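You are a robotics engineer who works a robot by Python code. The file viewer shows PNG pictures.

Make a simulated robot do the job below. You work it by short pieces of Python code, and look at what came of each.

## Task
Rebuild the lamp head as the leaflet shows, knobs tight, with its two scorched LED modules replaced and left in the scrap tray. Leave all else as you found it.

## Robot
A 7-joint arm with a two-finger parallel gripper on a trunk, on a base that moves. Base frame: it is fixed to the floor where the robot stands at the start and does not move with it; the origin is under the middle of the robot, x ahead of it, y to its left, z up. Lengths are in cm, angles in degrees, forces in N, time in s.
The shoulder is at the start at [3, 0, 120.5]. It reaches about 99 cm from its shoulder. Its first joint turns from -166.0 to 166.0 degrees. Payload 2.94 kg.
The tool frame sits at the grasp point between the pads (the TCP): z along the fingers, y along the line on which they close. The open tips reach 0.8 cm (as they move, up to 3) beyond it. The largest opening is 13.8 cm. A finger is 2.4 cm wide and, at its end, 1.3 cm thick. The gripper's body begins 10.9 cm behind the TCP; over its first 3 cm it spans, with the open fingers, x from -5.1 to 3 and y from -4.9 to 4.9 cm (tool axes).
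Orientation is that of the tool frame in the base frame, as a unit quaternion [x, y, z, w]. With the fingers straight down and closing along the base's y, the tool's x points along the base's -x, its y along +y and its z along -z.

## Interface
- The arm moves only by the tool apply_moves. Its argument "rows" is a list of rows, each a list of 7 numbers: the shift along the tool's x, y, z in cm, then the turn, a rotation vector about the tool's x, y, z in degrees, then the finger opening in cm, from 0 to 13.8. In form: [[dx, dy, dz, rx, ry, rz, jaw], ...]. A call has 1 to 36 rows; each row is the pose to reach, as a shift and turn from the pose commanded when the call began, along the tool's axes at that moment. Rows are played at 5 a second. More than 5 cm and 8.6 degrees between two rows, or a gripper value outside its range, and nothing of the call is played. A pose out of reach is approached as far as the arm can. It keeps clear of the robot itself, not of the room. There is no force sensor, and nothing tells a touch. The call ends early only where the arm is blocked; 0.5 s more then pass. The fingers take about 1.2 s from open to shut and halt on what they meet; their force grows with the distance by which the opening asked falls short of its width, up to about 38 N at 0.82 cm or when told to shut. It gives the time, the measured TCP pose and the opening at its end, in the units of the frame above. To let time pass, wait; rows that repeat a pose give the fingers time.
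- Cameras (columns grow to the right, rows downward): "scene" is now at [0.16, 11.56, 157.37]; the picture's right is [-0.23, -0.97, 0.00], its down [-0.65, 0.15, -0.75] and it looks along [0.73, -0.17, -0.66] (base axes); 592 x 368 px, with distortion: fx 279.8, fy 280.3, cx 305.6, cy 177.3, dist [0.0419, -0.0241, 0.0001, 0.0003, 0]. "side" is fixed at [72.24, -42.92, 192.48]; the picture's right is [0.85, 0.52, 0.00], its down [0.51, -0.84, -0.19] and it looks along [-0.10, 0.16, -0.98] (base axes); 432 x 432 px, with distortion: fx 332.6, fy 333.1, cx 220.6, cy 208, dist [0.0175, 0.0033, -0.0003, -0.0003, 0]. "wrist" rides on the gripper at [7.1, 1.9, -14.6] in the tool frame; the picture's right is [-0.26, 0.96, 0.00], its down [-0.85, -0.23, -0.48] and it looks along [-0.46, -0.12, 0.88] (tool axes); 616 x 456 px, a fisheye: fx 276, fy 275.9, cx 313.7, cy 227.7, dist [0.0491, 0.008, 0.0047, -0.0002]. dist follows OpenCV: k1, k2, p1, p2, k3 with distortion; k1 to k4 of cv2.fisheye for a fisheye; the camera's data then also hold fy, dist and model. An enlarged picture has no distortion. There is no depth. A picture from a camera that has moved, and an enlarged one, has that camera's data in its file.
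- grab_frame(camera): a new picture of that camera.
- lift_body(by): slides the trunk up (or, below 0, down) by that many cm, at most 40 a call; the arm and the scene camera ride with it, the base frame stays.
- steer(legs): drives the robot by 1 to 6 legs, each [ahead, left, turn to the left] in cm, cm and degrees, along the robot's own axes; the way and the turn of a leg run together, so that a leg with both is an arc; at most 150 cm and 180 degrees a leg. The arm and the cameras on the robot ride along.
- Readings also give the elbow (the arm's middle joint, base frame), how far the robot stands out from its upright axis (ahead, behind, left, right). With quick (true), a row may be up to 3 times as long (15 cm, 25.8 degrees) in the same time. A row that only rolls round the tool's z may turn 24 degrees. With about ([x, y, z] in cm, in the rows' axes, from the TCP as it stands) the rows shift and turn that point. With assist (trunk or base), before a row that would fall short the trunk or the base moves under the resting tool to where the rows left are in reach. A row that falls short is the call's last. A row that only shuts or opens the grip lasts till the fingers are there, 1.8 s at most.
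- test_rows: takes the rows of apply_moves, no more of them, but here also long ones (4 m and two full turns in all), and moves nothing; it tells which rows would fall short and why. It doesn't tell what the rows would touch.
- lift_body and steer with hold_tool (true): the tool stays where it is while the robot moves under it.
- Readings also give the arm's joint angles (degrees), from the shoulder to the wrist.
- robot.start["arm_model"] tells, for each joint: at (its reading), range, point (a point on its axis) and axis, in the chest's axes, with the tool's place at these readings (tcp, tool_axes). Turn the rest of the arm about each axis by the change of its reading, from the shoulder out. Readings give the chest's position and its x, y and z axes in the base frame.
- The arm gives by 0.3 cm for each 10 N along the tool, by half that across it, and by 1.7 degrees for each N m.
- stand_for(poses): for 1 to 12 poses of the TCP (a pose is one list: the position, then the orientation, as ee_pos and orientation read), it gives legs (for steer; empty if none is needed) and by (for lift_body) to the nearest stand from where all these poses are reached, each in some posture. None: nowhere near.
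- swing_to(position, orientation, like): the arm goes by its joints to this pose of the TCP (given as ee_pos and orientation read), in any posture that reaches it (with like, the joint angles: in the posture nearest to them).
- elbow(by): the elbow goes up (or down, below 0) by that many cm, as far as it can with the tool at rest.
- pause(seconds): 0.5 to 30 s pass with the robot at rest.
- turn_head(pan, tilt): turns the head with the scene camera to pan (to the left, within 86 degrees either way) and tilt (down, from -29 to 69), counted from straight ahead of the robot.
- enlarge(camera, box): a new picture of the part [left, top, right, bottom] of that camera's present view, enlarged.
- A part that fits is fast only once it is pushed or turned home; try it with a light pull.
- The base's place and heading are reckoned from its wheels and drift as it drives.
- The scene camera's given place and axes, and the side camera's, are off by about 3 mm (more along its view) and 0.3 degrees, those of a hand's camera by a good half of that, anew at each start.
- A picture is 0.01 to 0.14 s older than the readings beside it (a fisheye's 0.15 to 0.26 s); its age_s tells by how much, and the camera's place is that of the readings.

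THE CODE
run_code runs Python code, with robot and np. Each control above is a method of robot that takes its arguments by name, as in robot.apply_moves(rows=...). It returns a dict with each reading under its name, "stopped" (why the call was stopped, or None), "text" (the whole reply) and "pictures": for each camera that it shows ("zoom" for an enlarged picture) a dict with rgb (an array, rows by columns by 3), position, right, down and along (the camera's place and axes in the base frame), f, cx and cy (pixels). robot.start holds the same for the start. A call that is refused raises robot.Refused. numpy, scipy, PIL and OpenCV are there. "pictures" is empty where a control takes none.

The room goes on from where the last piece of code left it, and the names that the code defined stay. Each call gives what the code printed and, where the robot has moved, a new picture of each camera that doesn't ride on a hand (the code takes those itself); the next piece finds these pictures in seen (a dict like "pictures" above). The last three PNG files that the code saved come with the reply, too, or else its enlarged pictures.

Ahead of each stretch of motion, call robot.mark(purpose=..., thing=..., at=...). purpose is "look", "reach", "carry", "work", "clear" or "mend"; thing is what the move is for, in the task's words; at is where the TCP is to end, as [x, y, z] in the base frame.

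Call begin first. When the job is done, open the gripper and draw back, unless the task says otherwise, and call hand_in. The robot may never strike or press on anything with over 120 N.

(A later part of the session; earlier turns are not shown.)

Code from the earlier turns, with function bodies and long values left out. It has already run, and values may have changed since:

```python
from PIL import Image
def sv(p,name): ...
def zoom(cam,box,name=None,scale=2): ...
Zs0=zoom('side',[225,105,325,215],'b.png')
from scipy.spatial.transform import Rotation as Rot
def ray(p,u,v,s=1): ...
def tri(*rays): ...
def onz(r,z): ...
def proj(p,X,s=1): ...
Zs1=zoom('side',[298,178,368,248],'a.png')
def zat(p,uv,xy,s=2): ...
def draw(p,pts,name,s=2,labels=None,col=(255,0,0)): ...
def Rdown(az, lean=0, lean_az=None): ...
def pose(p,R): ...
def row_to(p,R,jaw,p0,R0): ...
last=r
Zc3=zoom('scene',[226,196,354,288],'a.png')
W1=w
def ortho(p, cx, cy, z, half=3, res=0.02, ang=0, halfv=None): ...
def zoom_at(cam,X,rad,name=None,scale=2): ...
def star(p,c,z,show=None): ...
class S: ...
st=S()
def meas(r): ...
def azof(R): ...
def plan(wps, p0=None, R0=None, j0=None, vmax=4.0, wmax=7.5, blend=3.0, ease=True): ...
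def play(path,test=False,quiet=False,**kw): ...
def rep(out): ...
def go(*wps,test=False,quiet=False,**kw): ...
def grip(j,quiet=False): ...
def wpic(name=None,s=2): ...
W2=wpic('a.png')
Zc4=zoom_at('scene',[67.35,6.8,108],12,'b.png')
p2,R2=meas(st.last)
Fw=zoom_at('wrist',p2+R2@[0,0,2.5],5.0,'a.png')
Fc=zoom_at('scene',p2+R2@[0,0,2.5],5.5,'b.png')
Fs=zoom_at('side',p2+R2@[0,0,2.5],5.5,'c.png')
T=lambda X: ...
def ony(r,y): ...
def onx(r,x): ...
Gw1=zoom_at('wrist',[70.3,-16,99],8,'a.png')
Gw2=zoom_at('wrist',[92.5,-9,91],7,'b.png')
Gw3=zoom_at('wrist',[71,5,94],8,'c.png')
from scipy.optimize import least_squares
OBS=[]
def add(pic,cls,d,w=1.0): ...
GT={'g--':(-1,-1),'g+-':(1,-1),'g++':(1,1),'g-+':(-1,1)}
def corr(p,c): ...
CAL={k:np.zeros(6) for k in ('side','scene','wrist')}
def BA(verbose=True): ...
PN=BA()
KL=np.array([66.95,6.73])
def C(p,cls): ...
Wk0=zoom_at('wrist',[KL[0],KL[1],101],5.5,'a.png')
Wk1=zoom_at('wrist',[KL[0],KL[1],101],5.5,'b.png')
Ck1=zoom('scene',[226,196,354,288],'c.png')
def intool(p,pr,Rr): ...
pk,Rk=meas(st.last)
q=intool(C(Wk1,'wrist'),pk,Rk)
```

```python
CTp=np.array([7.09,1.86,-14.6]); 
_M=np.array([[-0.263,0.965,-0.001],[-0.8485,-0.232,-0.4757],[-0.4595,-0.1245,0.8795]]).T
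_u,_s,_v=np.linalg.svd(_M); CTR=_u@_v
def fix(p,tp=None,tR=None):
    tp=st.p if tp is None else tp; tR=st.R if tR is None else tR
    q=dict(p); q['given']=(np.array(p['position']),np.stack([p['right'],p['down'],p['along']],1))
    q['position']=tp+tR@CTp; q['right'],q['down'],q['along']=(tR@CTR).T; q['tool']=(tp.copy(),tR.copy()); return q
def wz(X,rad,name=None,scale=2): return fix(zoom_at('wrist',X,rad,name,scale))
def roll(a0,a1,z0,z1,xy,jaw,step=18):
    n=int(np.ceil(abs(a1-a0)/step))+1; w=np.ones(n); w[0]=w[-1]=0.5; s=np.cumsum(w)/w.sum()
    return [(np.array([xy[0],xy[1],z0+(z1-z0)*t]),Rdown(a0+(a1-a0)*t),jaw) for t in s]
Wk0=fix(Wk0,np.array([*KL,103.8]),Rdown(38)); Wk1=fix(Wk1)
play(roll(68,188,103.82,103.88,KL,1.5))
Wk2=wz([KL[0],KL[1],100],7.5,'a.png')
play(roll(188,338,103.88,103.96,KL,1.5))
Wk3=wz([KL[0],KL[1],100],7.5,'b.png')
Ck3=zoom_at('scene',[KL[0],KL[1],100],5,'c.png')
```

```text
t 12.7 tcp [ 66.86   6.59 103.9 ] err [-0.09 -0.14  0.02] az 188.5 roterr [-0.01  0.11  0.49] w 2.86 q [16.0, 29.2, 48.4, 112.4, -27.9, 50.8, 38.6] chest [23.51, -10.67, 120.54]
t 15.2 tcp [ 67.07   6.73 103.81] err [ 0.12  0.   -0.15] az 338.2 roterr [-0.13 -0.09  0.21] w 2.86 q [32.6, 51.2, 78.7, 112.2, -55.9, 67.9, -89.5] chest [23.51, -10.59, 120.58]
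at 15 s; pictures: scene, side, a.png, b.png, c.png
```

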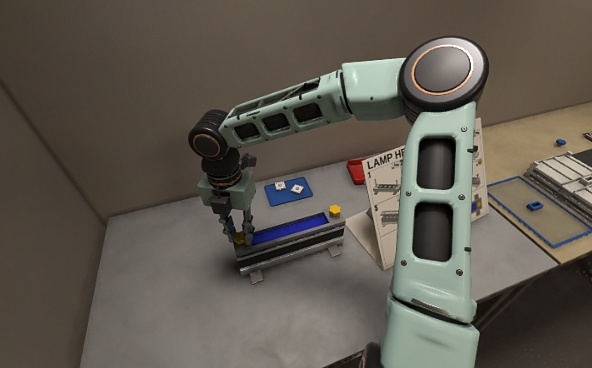

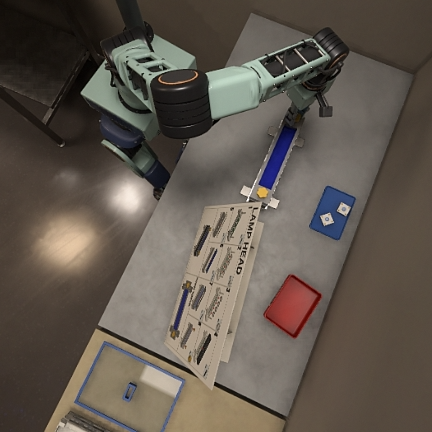

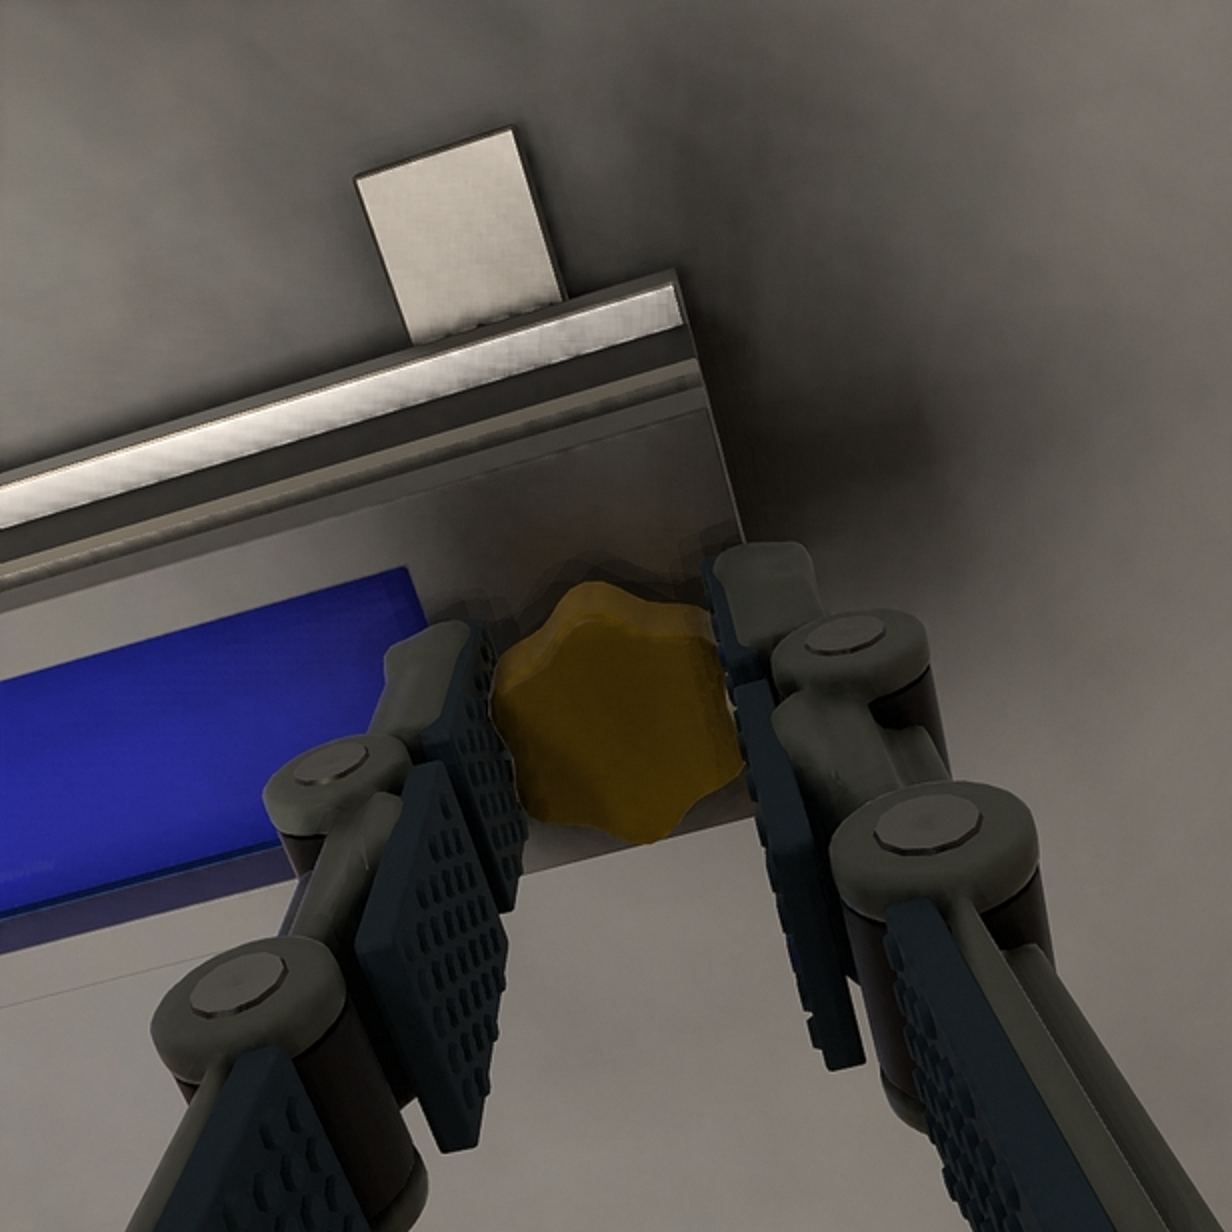

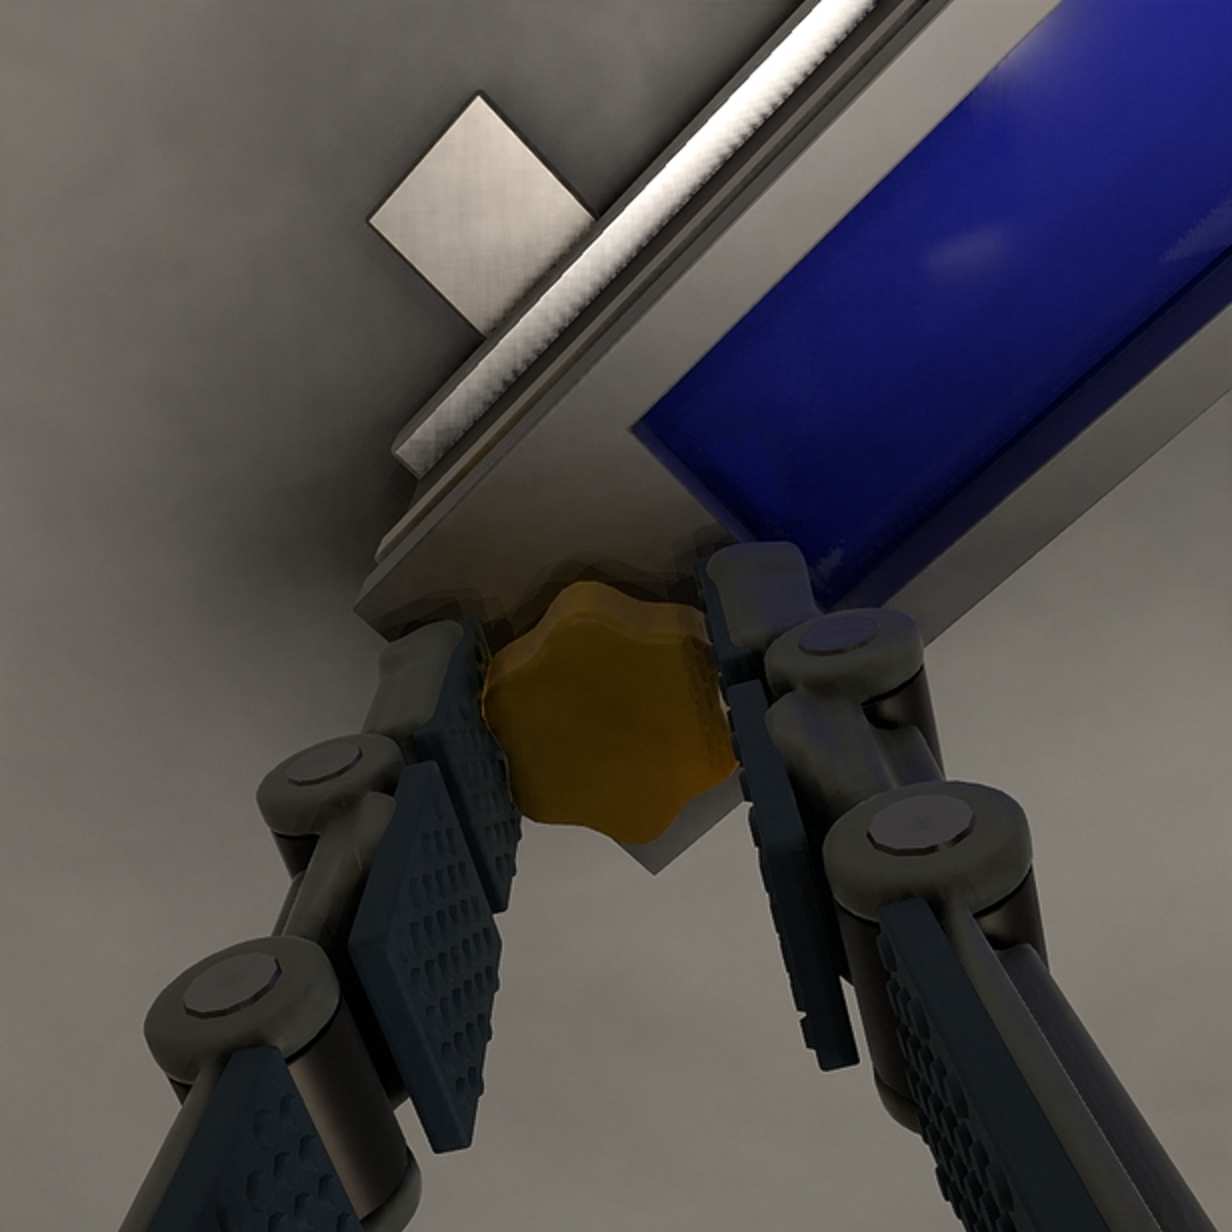

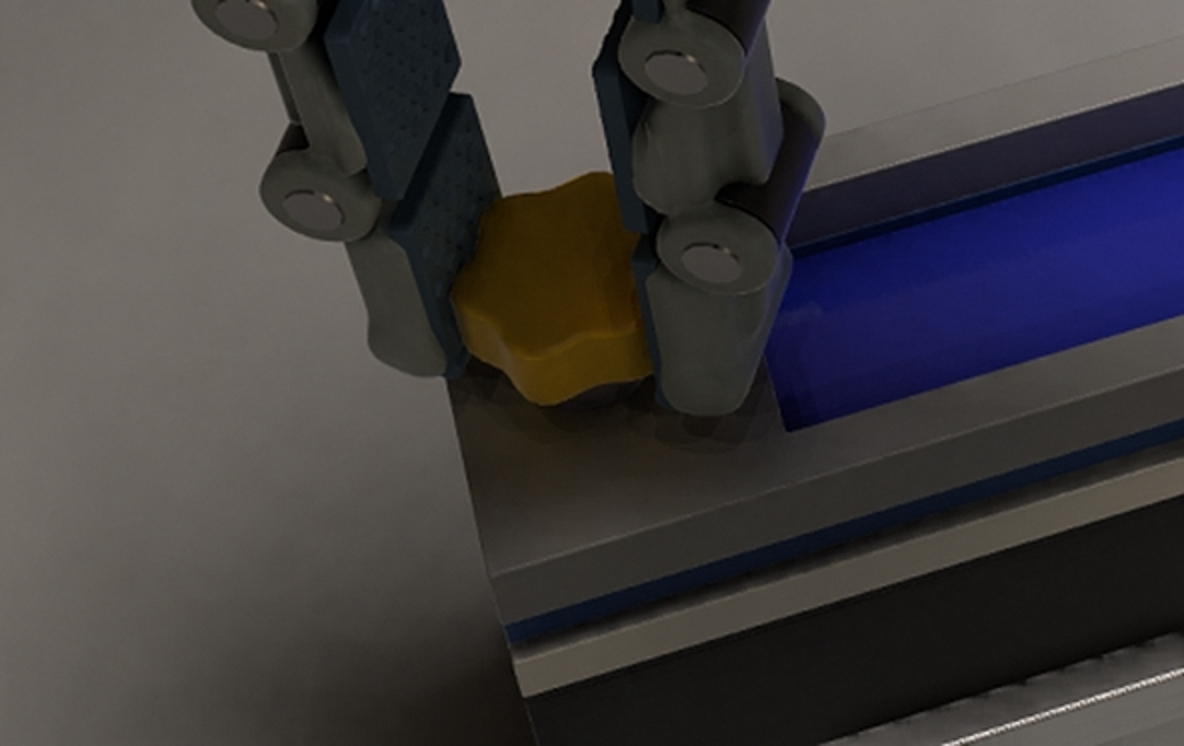

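```python
print(st.last['elbow'])
# rebuild the observations with commanded tool poses
hov=(p2,R2)
OBS=[(n,(fix(pic,*hov) if c=='wrist' else pic),c,uv,w) for n,pic,c,uv,w in OBS if w>0]
add(Wk0,'wrist',{'tFL':(493,268),'wFL':(905,477),'wNL':(780,826),'T_k':(620,696)})
add(Wk1,'wrist',{'tFL':(679,259),'wNL':(641,874),'fFLa':(940,25),'fFLb':(1085,180),'T_k':(616,704)})
add(Wk2,'wrist',{'tNL':(707,405),'wNL':(408,566),'fNLa':(513,128),'fNLb':(355,180),'T_k':(620,728)})
add(Wk3,'wrist',{'tFL':(353,608),'wFL':(631,428),'tNL':(655,875),'fFLa':(366,220),'fFLb':(478,93),'T_k':(611,728)})
OBS=[o for o in OBS if not(o[0]=='g++' and o[2]=='wrist')]
def BA(verbose=True,spos=0.05,srot=0.15):
    obs=[o for o in OBS if o[4]>0]
    names=sorted({o[0] for o in obs if o[0] not in GT and not o[0].startswith('T_')})
    key=lambda pic:tuple(np.round(np.r_[pic['tool'][0],pic['tool'][1].ravel()],3))
    views=[]
    for o in obs:
        if o[2]=='wrist' and key(o[1]) not in views: views.append(key(o[1]))
    vi=[views.index(key(o[1])) if o[2]=='wrist' else -1 for o in obs]
    X0=[PN[n] if n in PN else tri(*[ray(o[1],*o[3],2) for o in obs if o[0]==n])[0] for n in names]
    nv=len(views); b=24+6*nv
    x0=np.concatenate([np.zeros(18),[1.15,2.55,2.9],[0,0,1.6],np.zeros(6*nv),np.ravel(X0)])
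    cl=['side','scene','wrist']
    pri={'side':[.6,.6,.6,.35,.35,.4],'scene':[.3,.3,.5,.3,.3,.3],'wrist':[.18,.18,.3,.2,.2,.2]}
    def tp(x,i,tool):
        d=x[24+6*i:30+6*i]; return tool[0]+d[:3],Rot.from_rotvec(d[3:],degrees=True).as_matrix()@tool[1]
    def res(x,det=False):
        Pn=dict(zip(names,x[b:].reshape(-1,3))); r=[]
        for (n,pic,c,uv,w),i in zip(obs,vi):
            if c=='wrist':
                t=tp(x,i,pic['tool']); pic=dict(pic); pic['position']=t[0]+t[1]@CTp; pic['right'],pic['down'],pic['along']=(t[1]@CTR).T
            if n in GT:
                h=tp(x,0,hov); X=h[0]+h[1]@np.array([GT[n][0]*x[18],GT[n][1]*x[19],x[20]])
            elif n=='T_k': X=t[0]+t[1]@x[21:24]
            else: X=Pn[n]
            q=corr(pic,x[6*cl.index(c):][:6]); e=proj(q,X,2)[0]-uv
            sig=np.hypot(2.0,(0.05 if n in GT else 0.015)*2*q['f']/np.linalg.norm(X-q['position']))
            if det and np.abs(e/sig).max()*w>1.7: print('  res',n,c,i,e,round(sig,1))
            r+=list(w*e/sig)
        for i,c in enumerate(cl): r+=list(x[6*i:6*i+6]/pri[c])
        for i in range(nv): r+=list(x[24+6*i:30+6*i]/([spos,spos,spos*1.5]+[srot]*3))
        r+=[(x[18]-1.17)/.05,(x[19]-2.55)/.08,x[22]/.02,(x[20]-2.97)/.1,(x[23]-(103.8-Pn['kL'][2]))/.05]
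        for grp in (['wNL','wFL','wNR','wFR','tNL','tFL','tNR'],['kL','kR'],['fNLa','fNLb','fNRa','fNRb','fFLa','fFLb','fFRa','fFRb'],['A1','A2','A3','A4','B1','B2','B3','B4']):
            z=np.array([Pn[g][2] for g in grp]); r+=list((z-z.mean())/.03)
        r+=[(np.linalg.norm(Pn['kL']-Pn['kR'])-25)/.1]
        return np.array(r)
    s=least_squares(res,x0,loss='soft_l1',max_nfev=25); x=s.x
    cov=np.sqrt(np.diag(np.linalg.inv(s.jac.T@s.jac)))
    for i,c in enumerate(cl): CAL[c]=x[6*i:6*i+6]; print(c,CAL[c],'+-',cov[6*i:6*i+6])
    print('pad',x[18:21],cov[18:21],'knob in tool',x[21:24],'cost',s.cost); res(x,True)
    print(x[24:b].reshape(-1,6))
    Pn=dict(zip(names,x[b:].reshape(-1,3)))
    if verbose:
        for i,n in enumerate(names): print(n,Pn[n],cov[b+3*i:b+3+3*i])
    return Pn
PN=BA()
print('knob now',tri(ray(C(Ck3,'scene'),566,268,2),ray(C(Wk3,'wrist'),611,728,2)))
```

```text
[52.44, -22.92, 142.26]
side [-0.32 -0.38  0.23 -0.07 -0.05 -0.22] +- [0.33 0.35 0.38 0.19 0.18 0.2 ]
scene [ 0.2  -0.04 -0.07 -0.03 -0.1  -0.22] +- [0.22 0.19 0.25 0.14 0.18 0.17]
wrist [ 0.04 -0.16 -0.26  0.25  0.09  0.14] +- [0.06 0.08 0.12 0.17 0.15 0.18]
pad [1.19 2.64 2.97] [0.03 0.04 0.1 ] knob in tool [-0.02  0.02  1.53] cost 35.3915066302248
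  res tNR side -1 [ 1.27 -4.99] 2.0
  res kL scene -1 [-2.06  4.25] 2.1
  res g-- wrist 0 [9.97 0.42] 5.8
  res wNL wrist 2 [-4.97 -1.62] 2.4
  res wNL wrist 3 [-4.16 -2.57] 2.3
[[-0.01 -0.04  0.05  0.04  0.05  0.09]
 [ 0.03  0.03 -0.02  0.02 -0.01  0.05]
 [-0.01  0.02 -0.04 -0.09 -0.   -0.53]
 [-0.09  0.    0.    0.08  0.12 -0.15]
 [ 0.05 -0.02 -0.02 -0.03 -0.09  0.04]]
A1 [92.37 -4.98 91.51] [0.12 0.11 0.17]
A2 [95.58 -4.95 91.52] [0.13 0.12 0.17]
A3 [95.62 -8.1  91.52] [0.14 0.12 0.17]
A4 [92.46 -8.15 91.52] [0.13 0.12 0.17]
B1 [90.87 -9.77 91.52] [0.13 0.11 0.17]
B2 [ 93.32 -11.8   91.52] [0.14 0.12 0.17]
B3 [ 91.32 -14.23  91.52] [0.13 0.12 0.17]
B4 [ 88.86 -12.23  91.52] [0.12 0.11 0.17]
fFLa [72.98  7.46 90.66] [0.06 0.05 0.16]
fFLb [73.4   4.62 90.65] [0.06 0.05 0.16]
fFRa [ 75.91 -14.27  90.66] [0.1  0.1  0.16]
fFRb [ 76.3  -17.14  90.65] [0.11 0.11 0.16]
fNLa [60.9   5.81 90.66] [0.06 0.06 0.16]
fNLb [61.33  2.98 90.65] [0.07 0.06 0.16]
fNRa [ 63.8  -15.91  90.66] [0.11 0.11 0.16]
fNRb [ 64.17 -18.8   90.65] [0.12 0.12 0.16]
kL [ 66.96   6.73 102.28] [0.05 0.04 0.13]
kR [ 70.24 -18.01 102.29] [0.1  0.09 0.13]
tFL [69.52  9.04 99.96] [0.04 0.04 0.13]
tNL [63.82  8.29 99.96] [0.04 0.04 0.13]
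tNR [ 67.61 -20.36  99.95] [0.11 0.12 0.13]
wFL [69.2   4.71 99.96] [0.04 0.04 0.13]
wFR [ 71.89 -15.42  99.96] [0.09 0.09 0.13]
wNL [65.28  4.18 99.97] [0.04 0.04 0.13]
wNR [ 67.93 -15.97  99.97] [0.09 0.09 0.13]
knob now (array([ 66.9 ,   6.75, 102.36]), array([0.01, 0.01]))
at 15 s; pictures: none, as the robot has not moved
```

```python
play(roll(338,398,103.96,104.25,KL,1.5))
print(st.last['elbow'])
Wk4=wz([KL[0],KL[1],100],7.5,'a.png')
Ck4=zoom_at('scene',[KL[0],KL[1],100],5,'b.png')
Ck4b=zoom('scene',[226,196,354,288],'c.png')
```

```text
t 16.5 tcp [ 67.16   6.89 103.91] err [ 0.21  0.16 -0.34] az 38.2 roterr [-0.03 -0.25  0.17] w 2.86 q [34.2, 60.9, 86.5, 112.3, -64.0, 76.4, -144.0] chest [23.56, -10.55, 120.59]
[54.68, -25.41, 137.42]
at 16 s; pictures: scene, side, a.png, b.png, c.png
```

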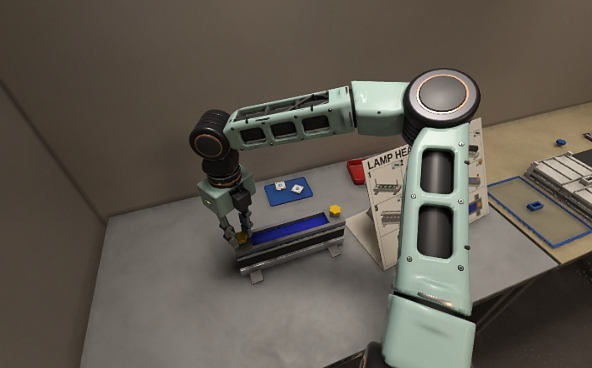

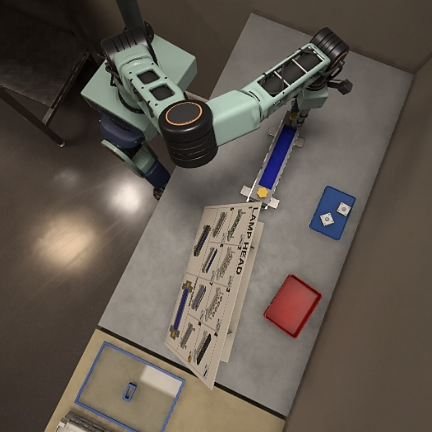

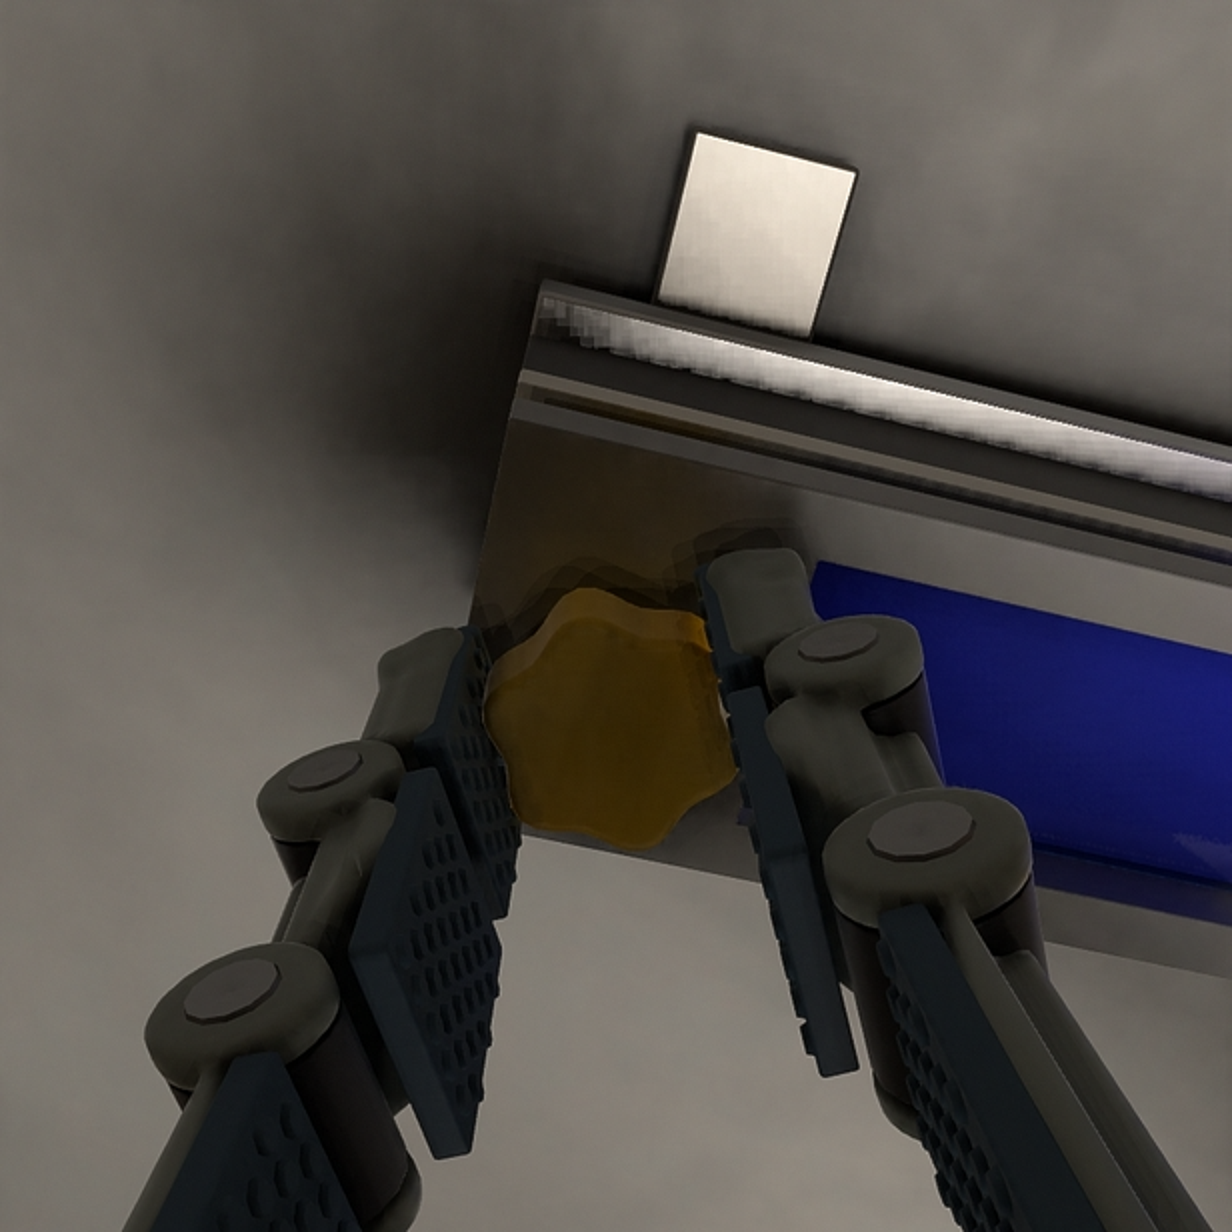

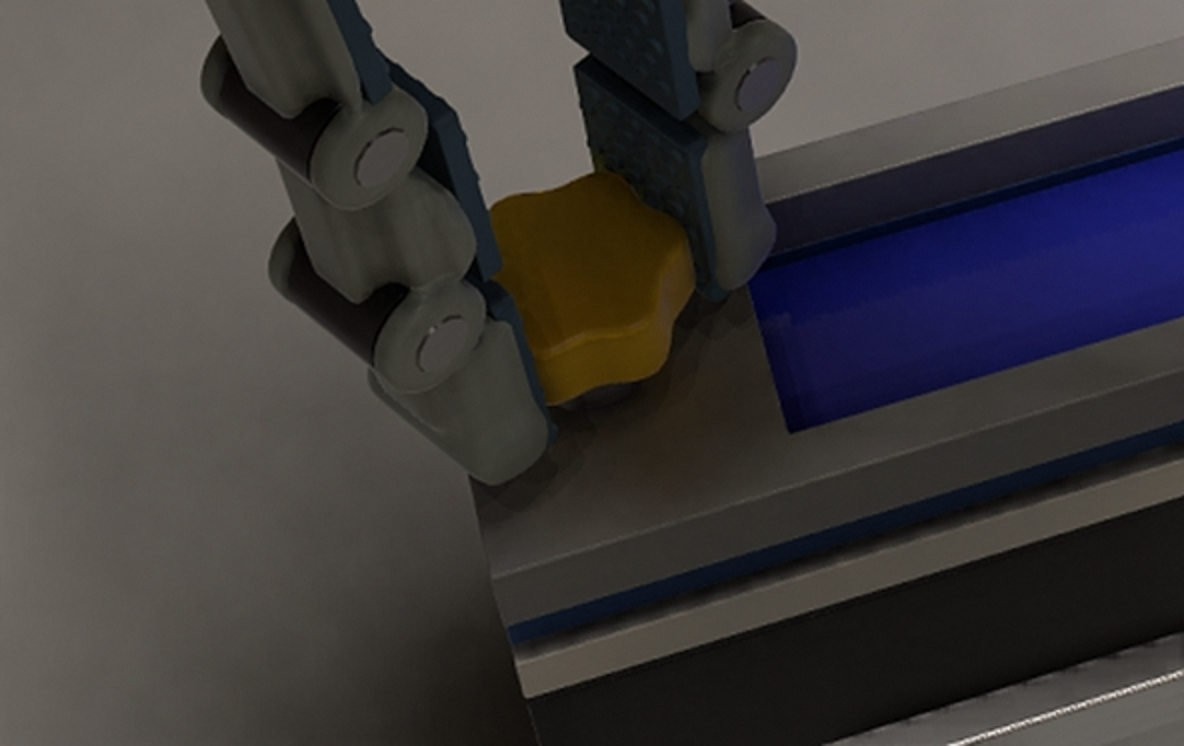

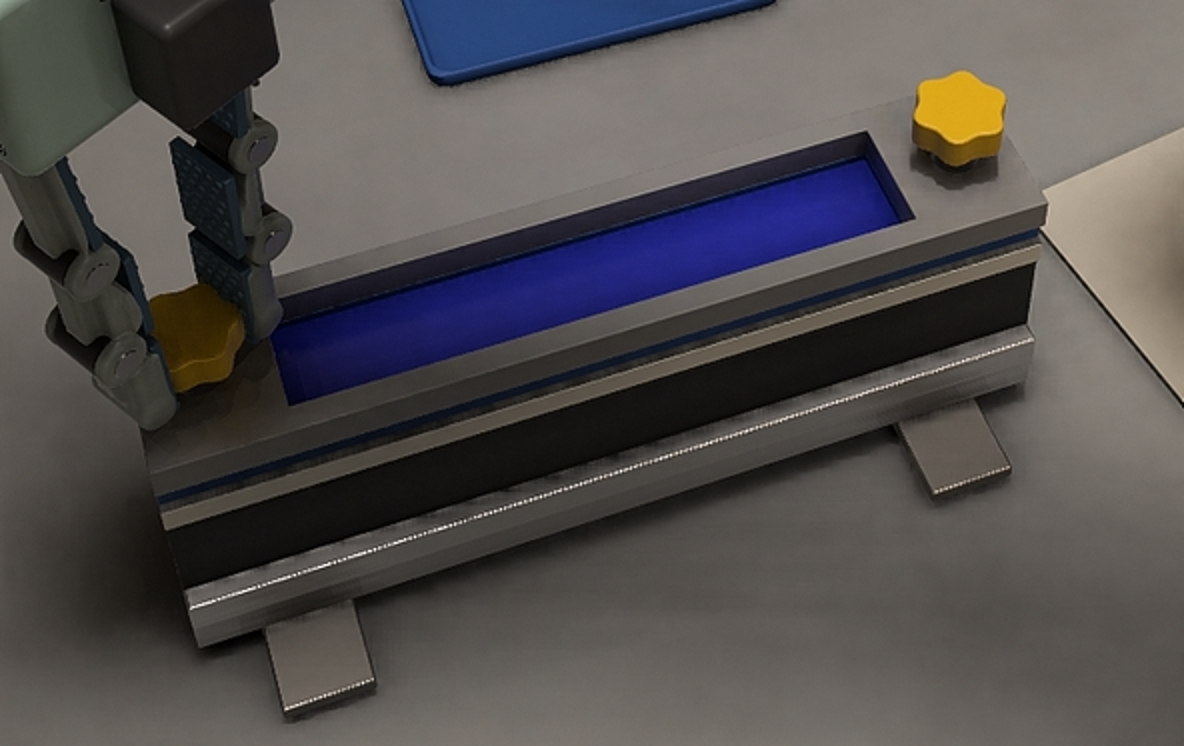

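```python
play([(np.array([*KL,104.0]),st.R,1.5),(np.array([*KL,103.93]),st.R,4.6)],quiet=True)
grip(4.6,quiet=True)
print(st.last['width'])
play(roll(398,38,103.93,103.93,KL,4.6,step=22))
grip(1.5)
play(roll(38,188,103.95,104.25,KL,1.5))
Wk5=wz([KL[0],KL[1],100],7.5,'a.png')
Ck5=zoom_at('scene',[KL[0],KL[1],100],5,'b.png')
```

```text
4.55
t 21.6 tcp [ 67.07   6.91 103.91] err [ 0.12  0.18 -0.02] az 37.8 roterr [ 0.18 -0.18 -0.19] w 4.55 q [-9.9, 22.0, 15.8, 112.4, -8.0, 46.3, 172.5] chest [23.48, -10.57, 120.56]
t 22.8 tcp [ 67.11   6.87 103.9 ] err [ 0.16  0.14 -0.03] az 38.3 roterr [ 0.22 -0.29  0.28] w 2.9 q [-9.9, 21.9, 15.8, 112.4, -8.1, 46.3, 172.1] chest [23.54, -10.58, 120.56]
t 25.2 tcp [ 66.87   6.87 103.91] err [-0.08  0.14 -0.34] az 188.1 roterr [0.11 0.01 0.15] w 2.9 q [14.4, 28.0, 46.0, 112.7, -26.0, 50.0, 37.4] chest [23.53, -10.58, 120.62]
at 25 s; pictures: scene, side, a.png, b.png
```

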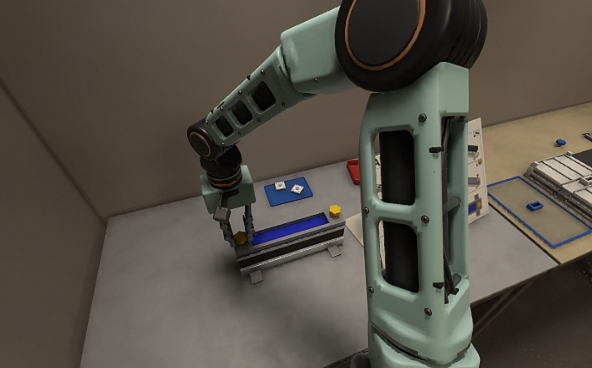

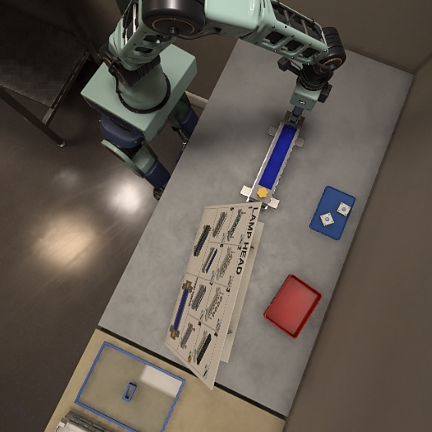

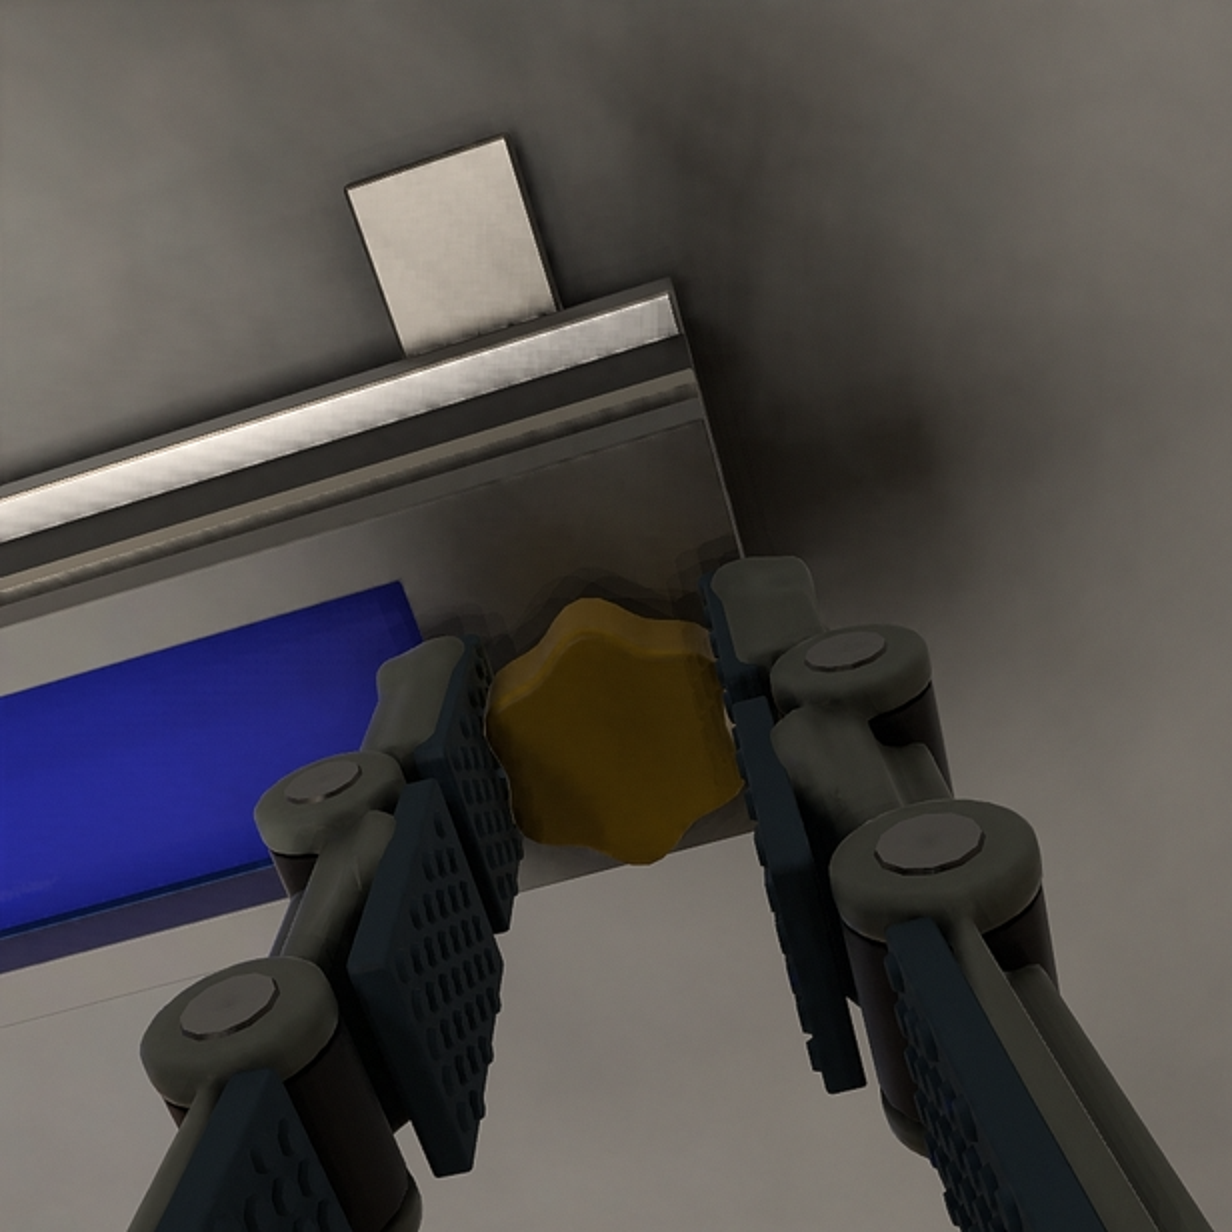

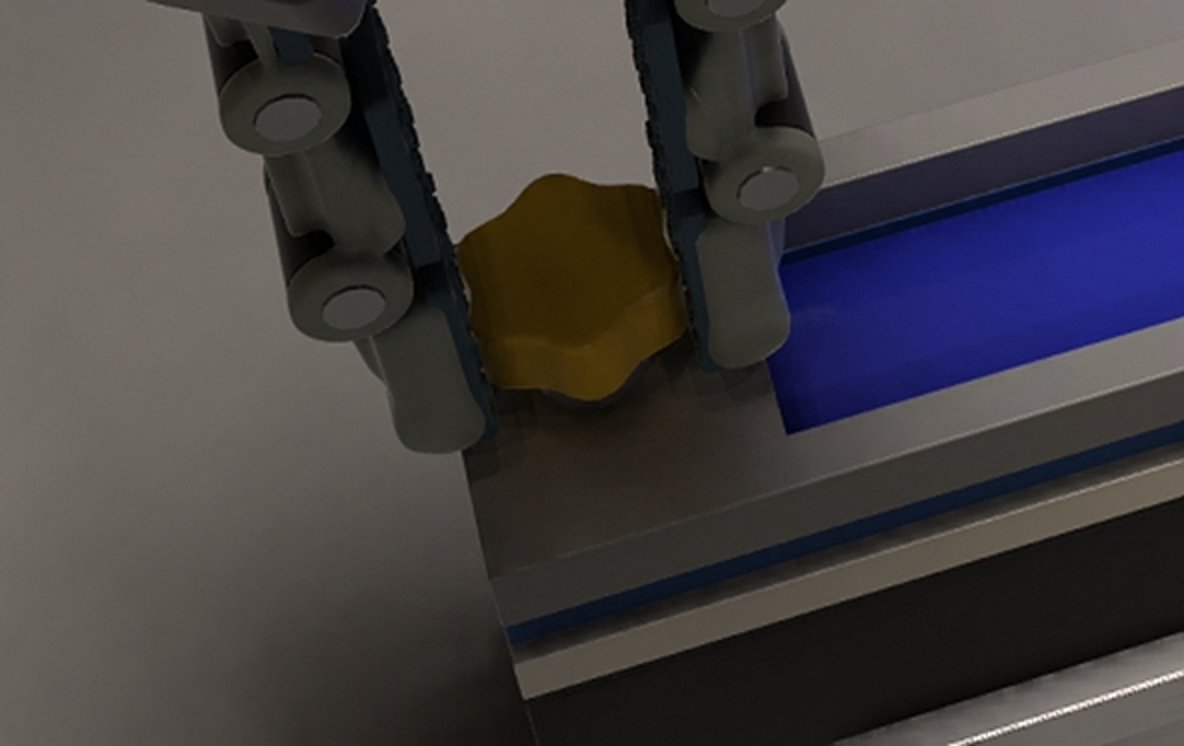

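```python
play(roll(188,398,104.25,104.35,KL,1.5))
Wk6=wz([KL[0],KL[1],100],7.5,'a.png')
Ck6=zoom_at('scene',[KL[0],KL[1],100],5,'b.png')
```

```text
t 28.3 tcp [ 67.06   6.88 103.91] err [ 0.11  0.15 -0.44] az 38.3 roterr [ 0.11 -0.32  0.28] w 2.9 q [34.3, 59.5, 85.7, 112.5, -62.9, 75.0, -144.6] chest [23.63, -10.65, 120.54]
at 28 s; pictures: scene, side, a.png, b.png
```

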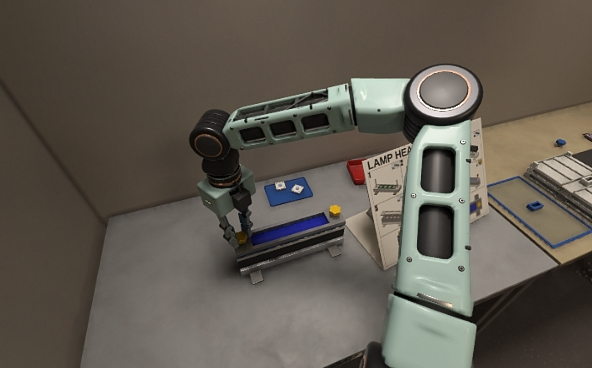

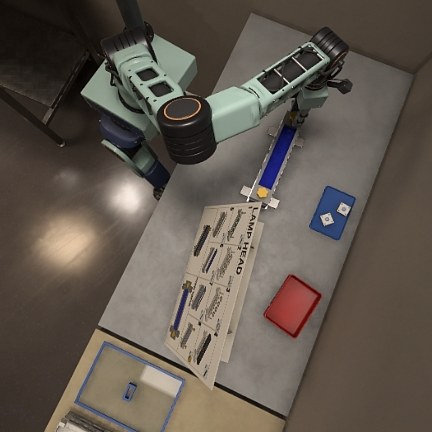

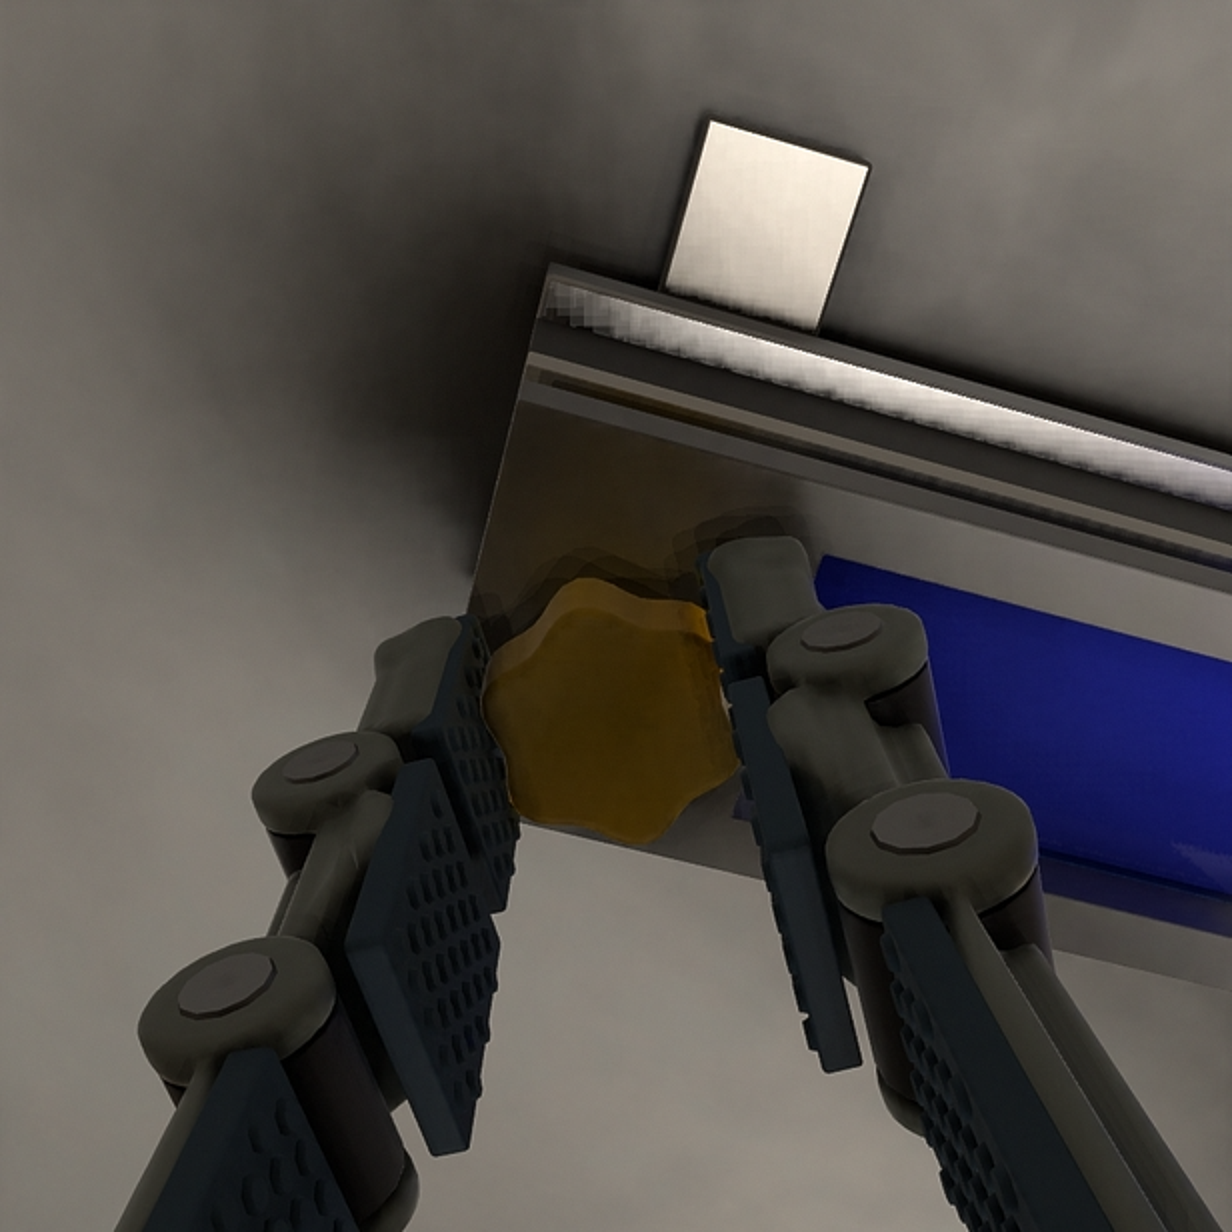

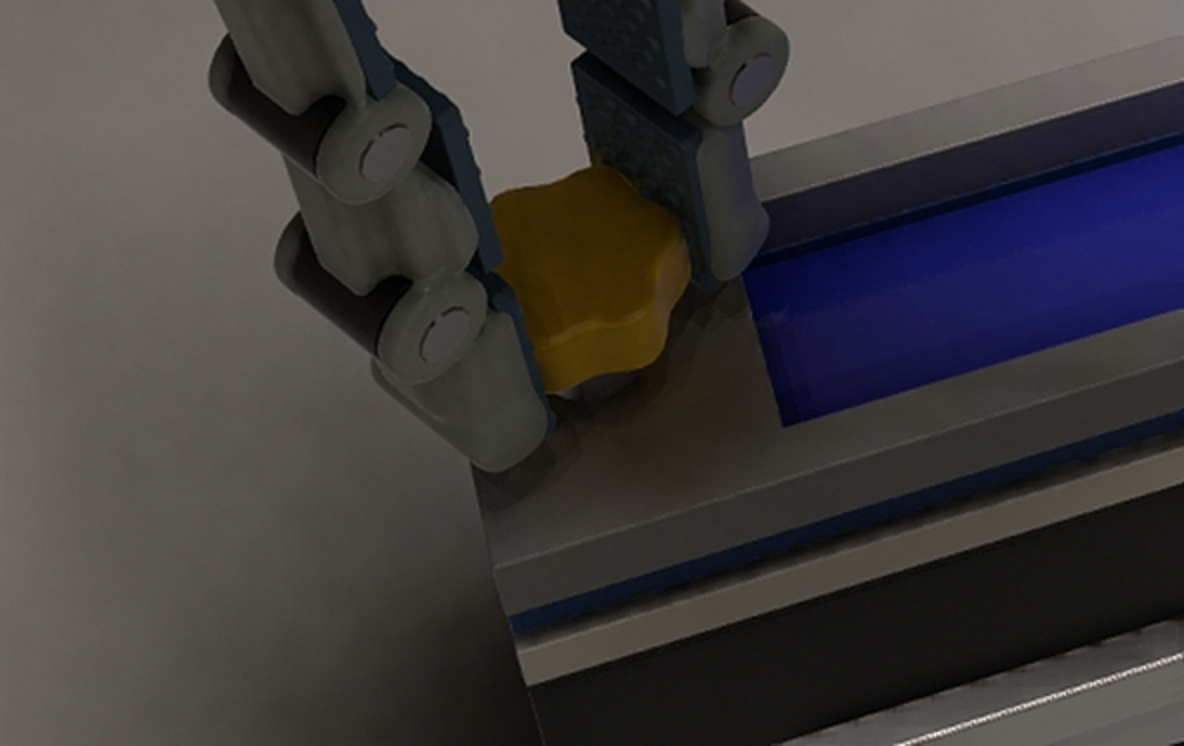

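```python
Ck6b=zoom('scene',[226,196,354,288],'a.png')
Zs6=zoom('side',[225,105,325,215],'b.png')
for nm,pic,d in (('Wk4',Wk4,{'tFL':(510,416),'wFL':(818,561),'fFLa':(697,131),'fFLb':(858,172),'kL':(611,733)}),('Wk6',Wk6,{'tFL':(519,399),'wFL':(823,555),'fFLa':(710,120),'fFLb':(870,165),'kL':(611,725)})):
    for k,uv in d.items(): print(nm,k,onz(ray(C(fix(pic,np.array([*KL,103.91]),Rdown(38)),'wrist'),*uv,2),PN[k][2])-PN[k])
```

```text
Wk4 tFL [-0.09  0.05  0.  ]
Wk4 wFL [0.02 0.04 0.  ]
Wk4 fFLa [-0.07  0.11  0.  ]
Wk4 fFLb [-0.    0.12  0.  ]
Wk4 kL [-0.04 -0.03  0.  ]
Wk6 tFL [-0.   -0.05  0.  ]
Wk6 wFL [-0.03 -0.02  0.  ]
Wk6 fFLa [-0.09 -0.12  0.  ]
Wk6 fFLb [-0.09 -0.09  0.  ]
Wk6 kL [-0.06 -0.04  0.  ]
at 28 s; pictures: a.png, b.png
```

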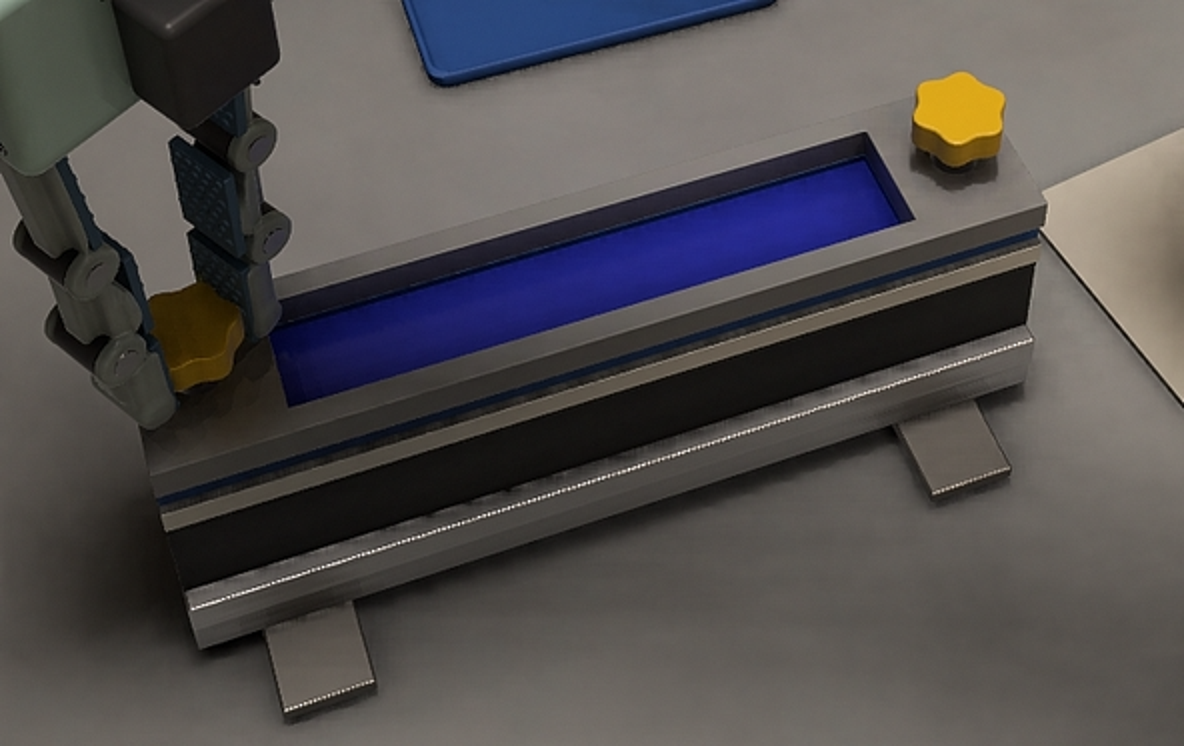

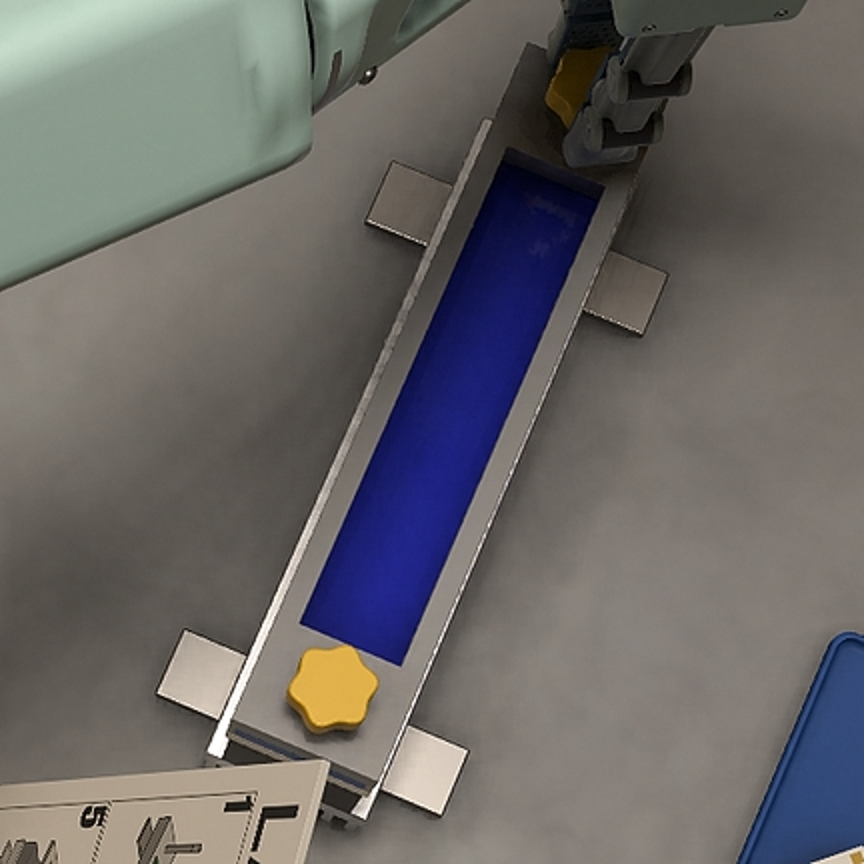

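```python
Wk7=wz([KL[0],KL[1],100],7.5,'a.png')
print(Wk4['age_s'],Wk6['age_s'],Wk7['age_s'])
for k,uv in {'tFL':(519,399),'wFL':(823,555)}.items(): pass
ims=[ortho(C(fix(p,np.array([*KL,103.91]),Rdown(38)),'wrist'),70,5,99.96,4,0.02,7.55,6)[0] for p in (Wk0,Wk4,Wk6,Wk7)]
o=np.vstack([np.hstack(ims[:2]),np.hstack(ims[2:])]); o=np.clip(o.astype(float)*1.8,0,255).astype(np.uint8); Image.fromarray(o).save('b.png')
```

```text
0.176 0.152 0.152
at 28 s; pictures: a.png, b.png
```

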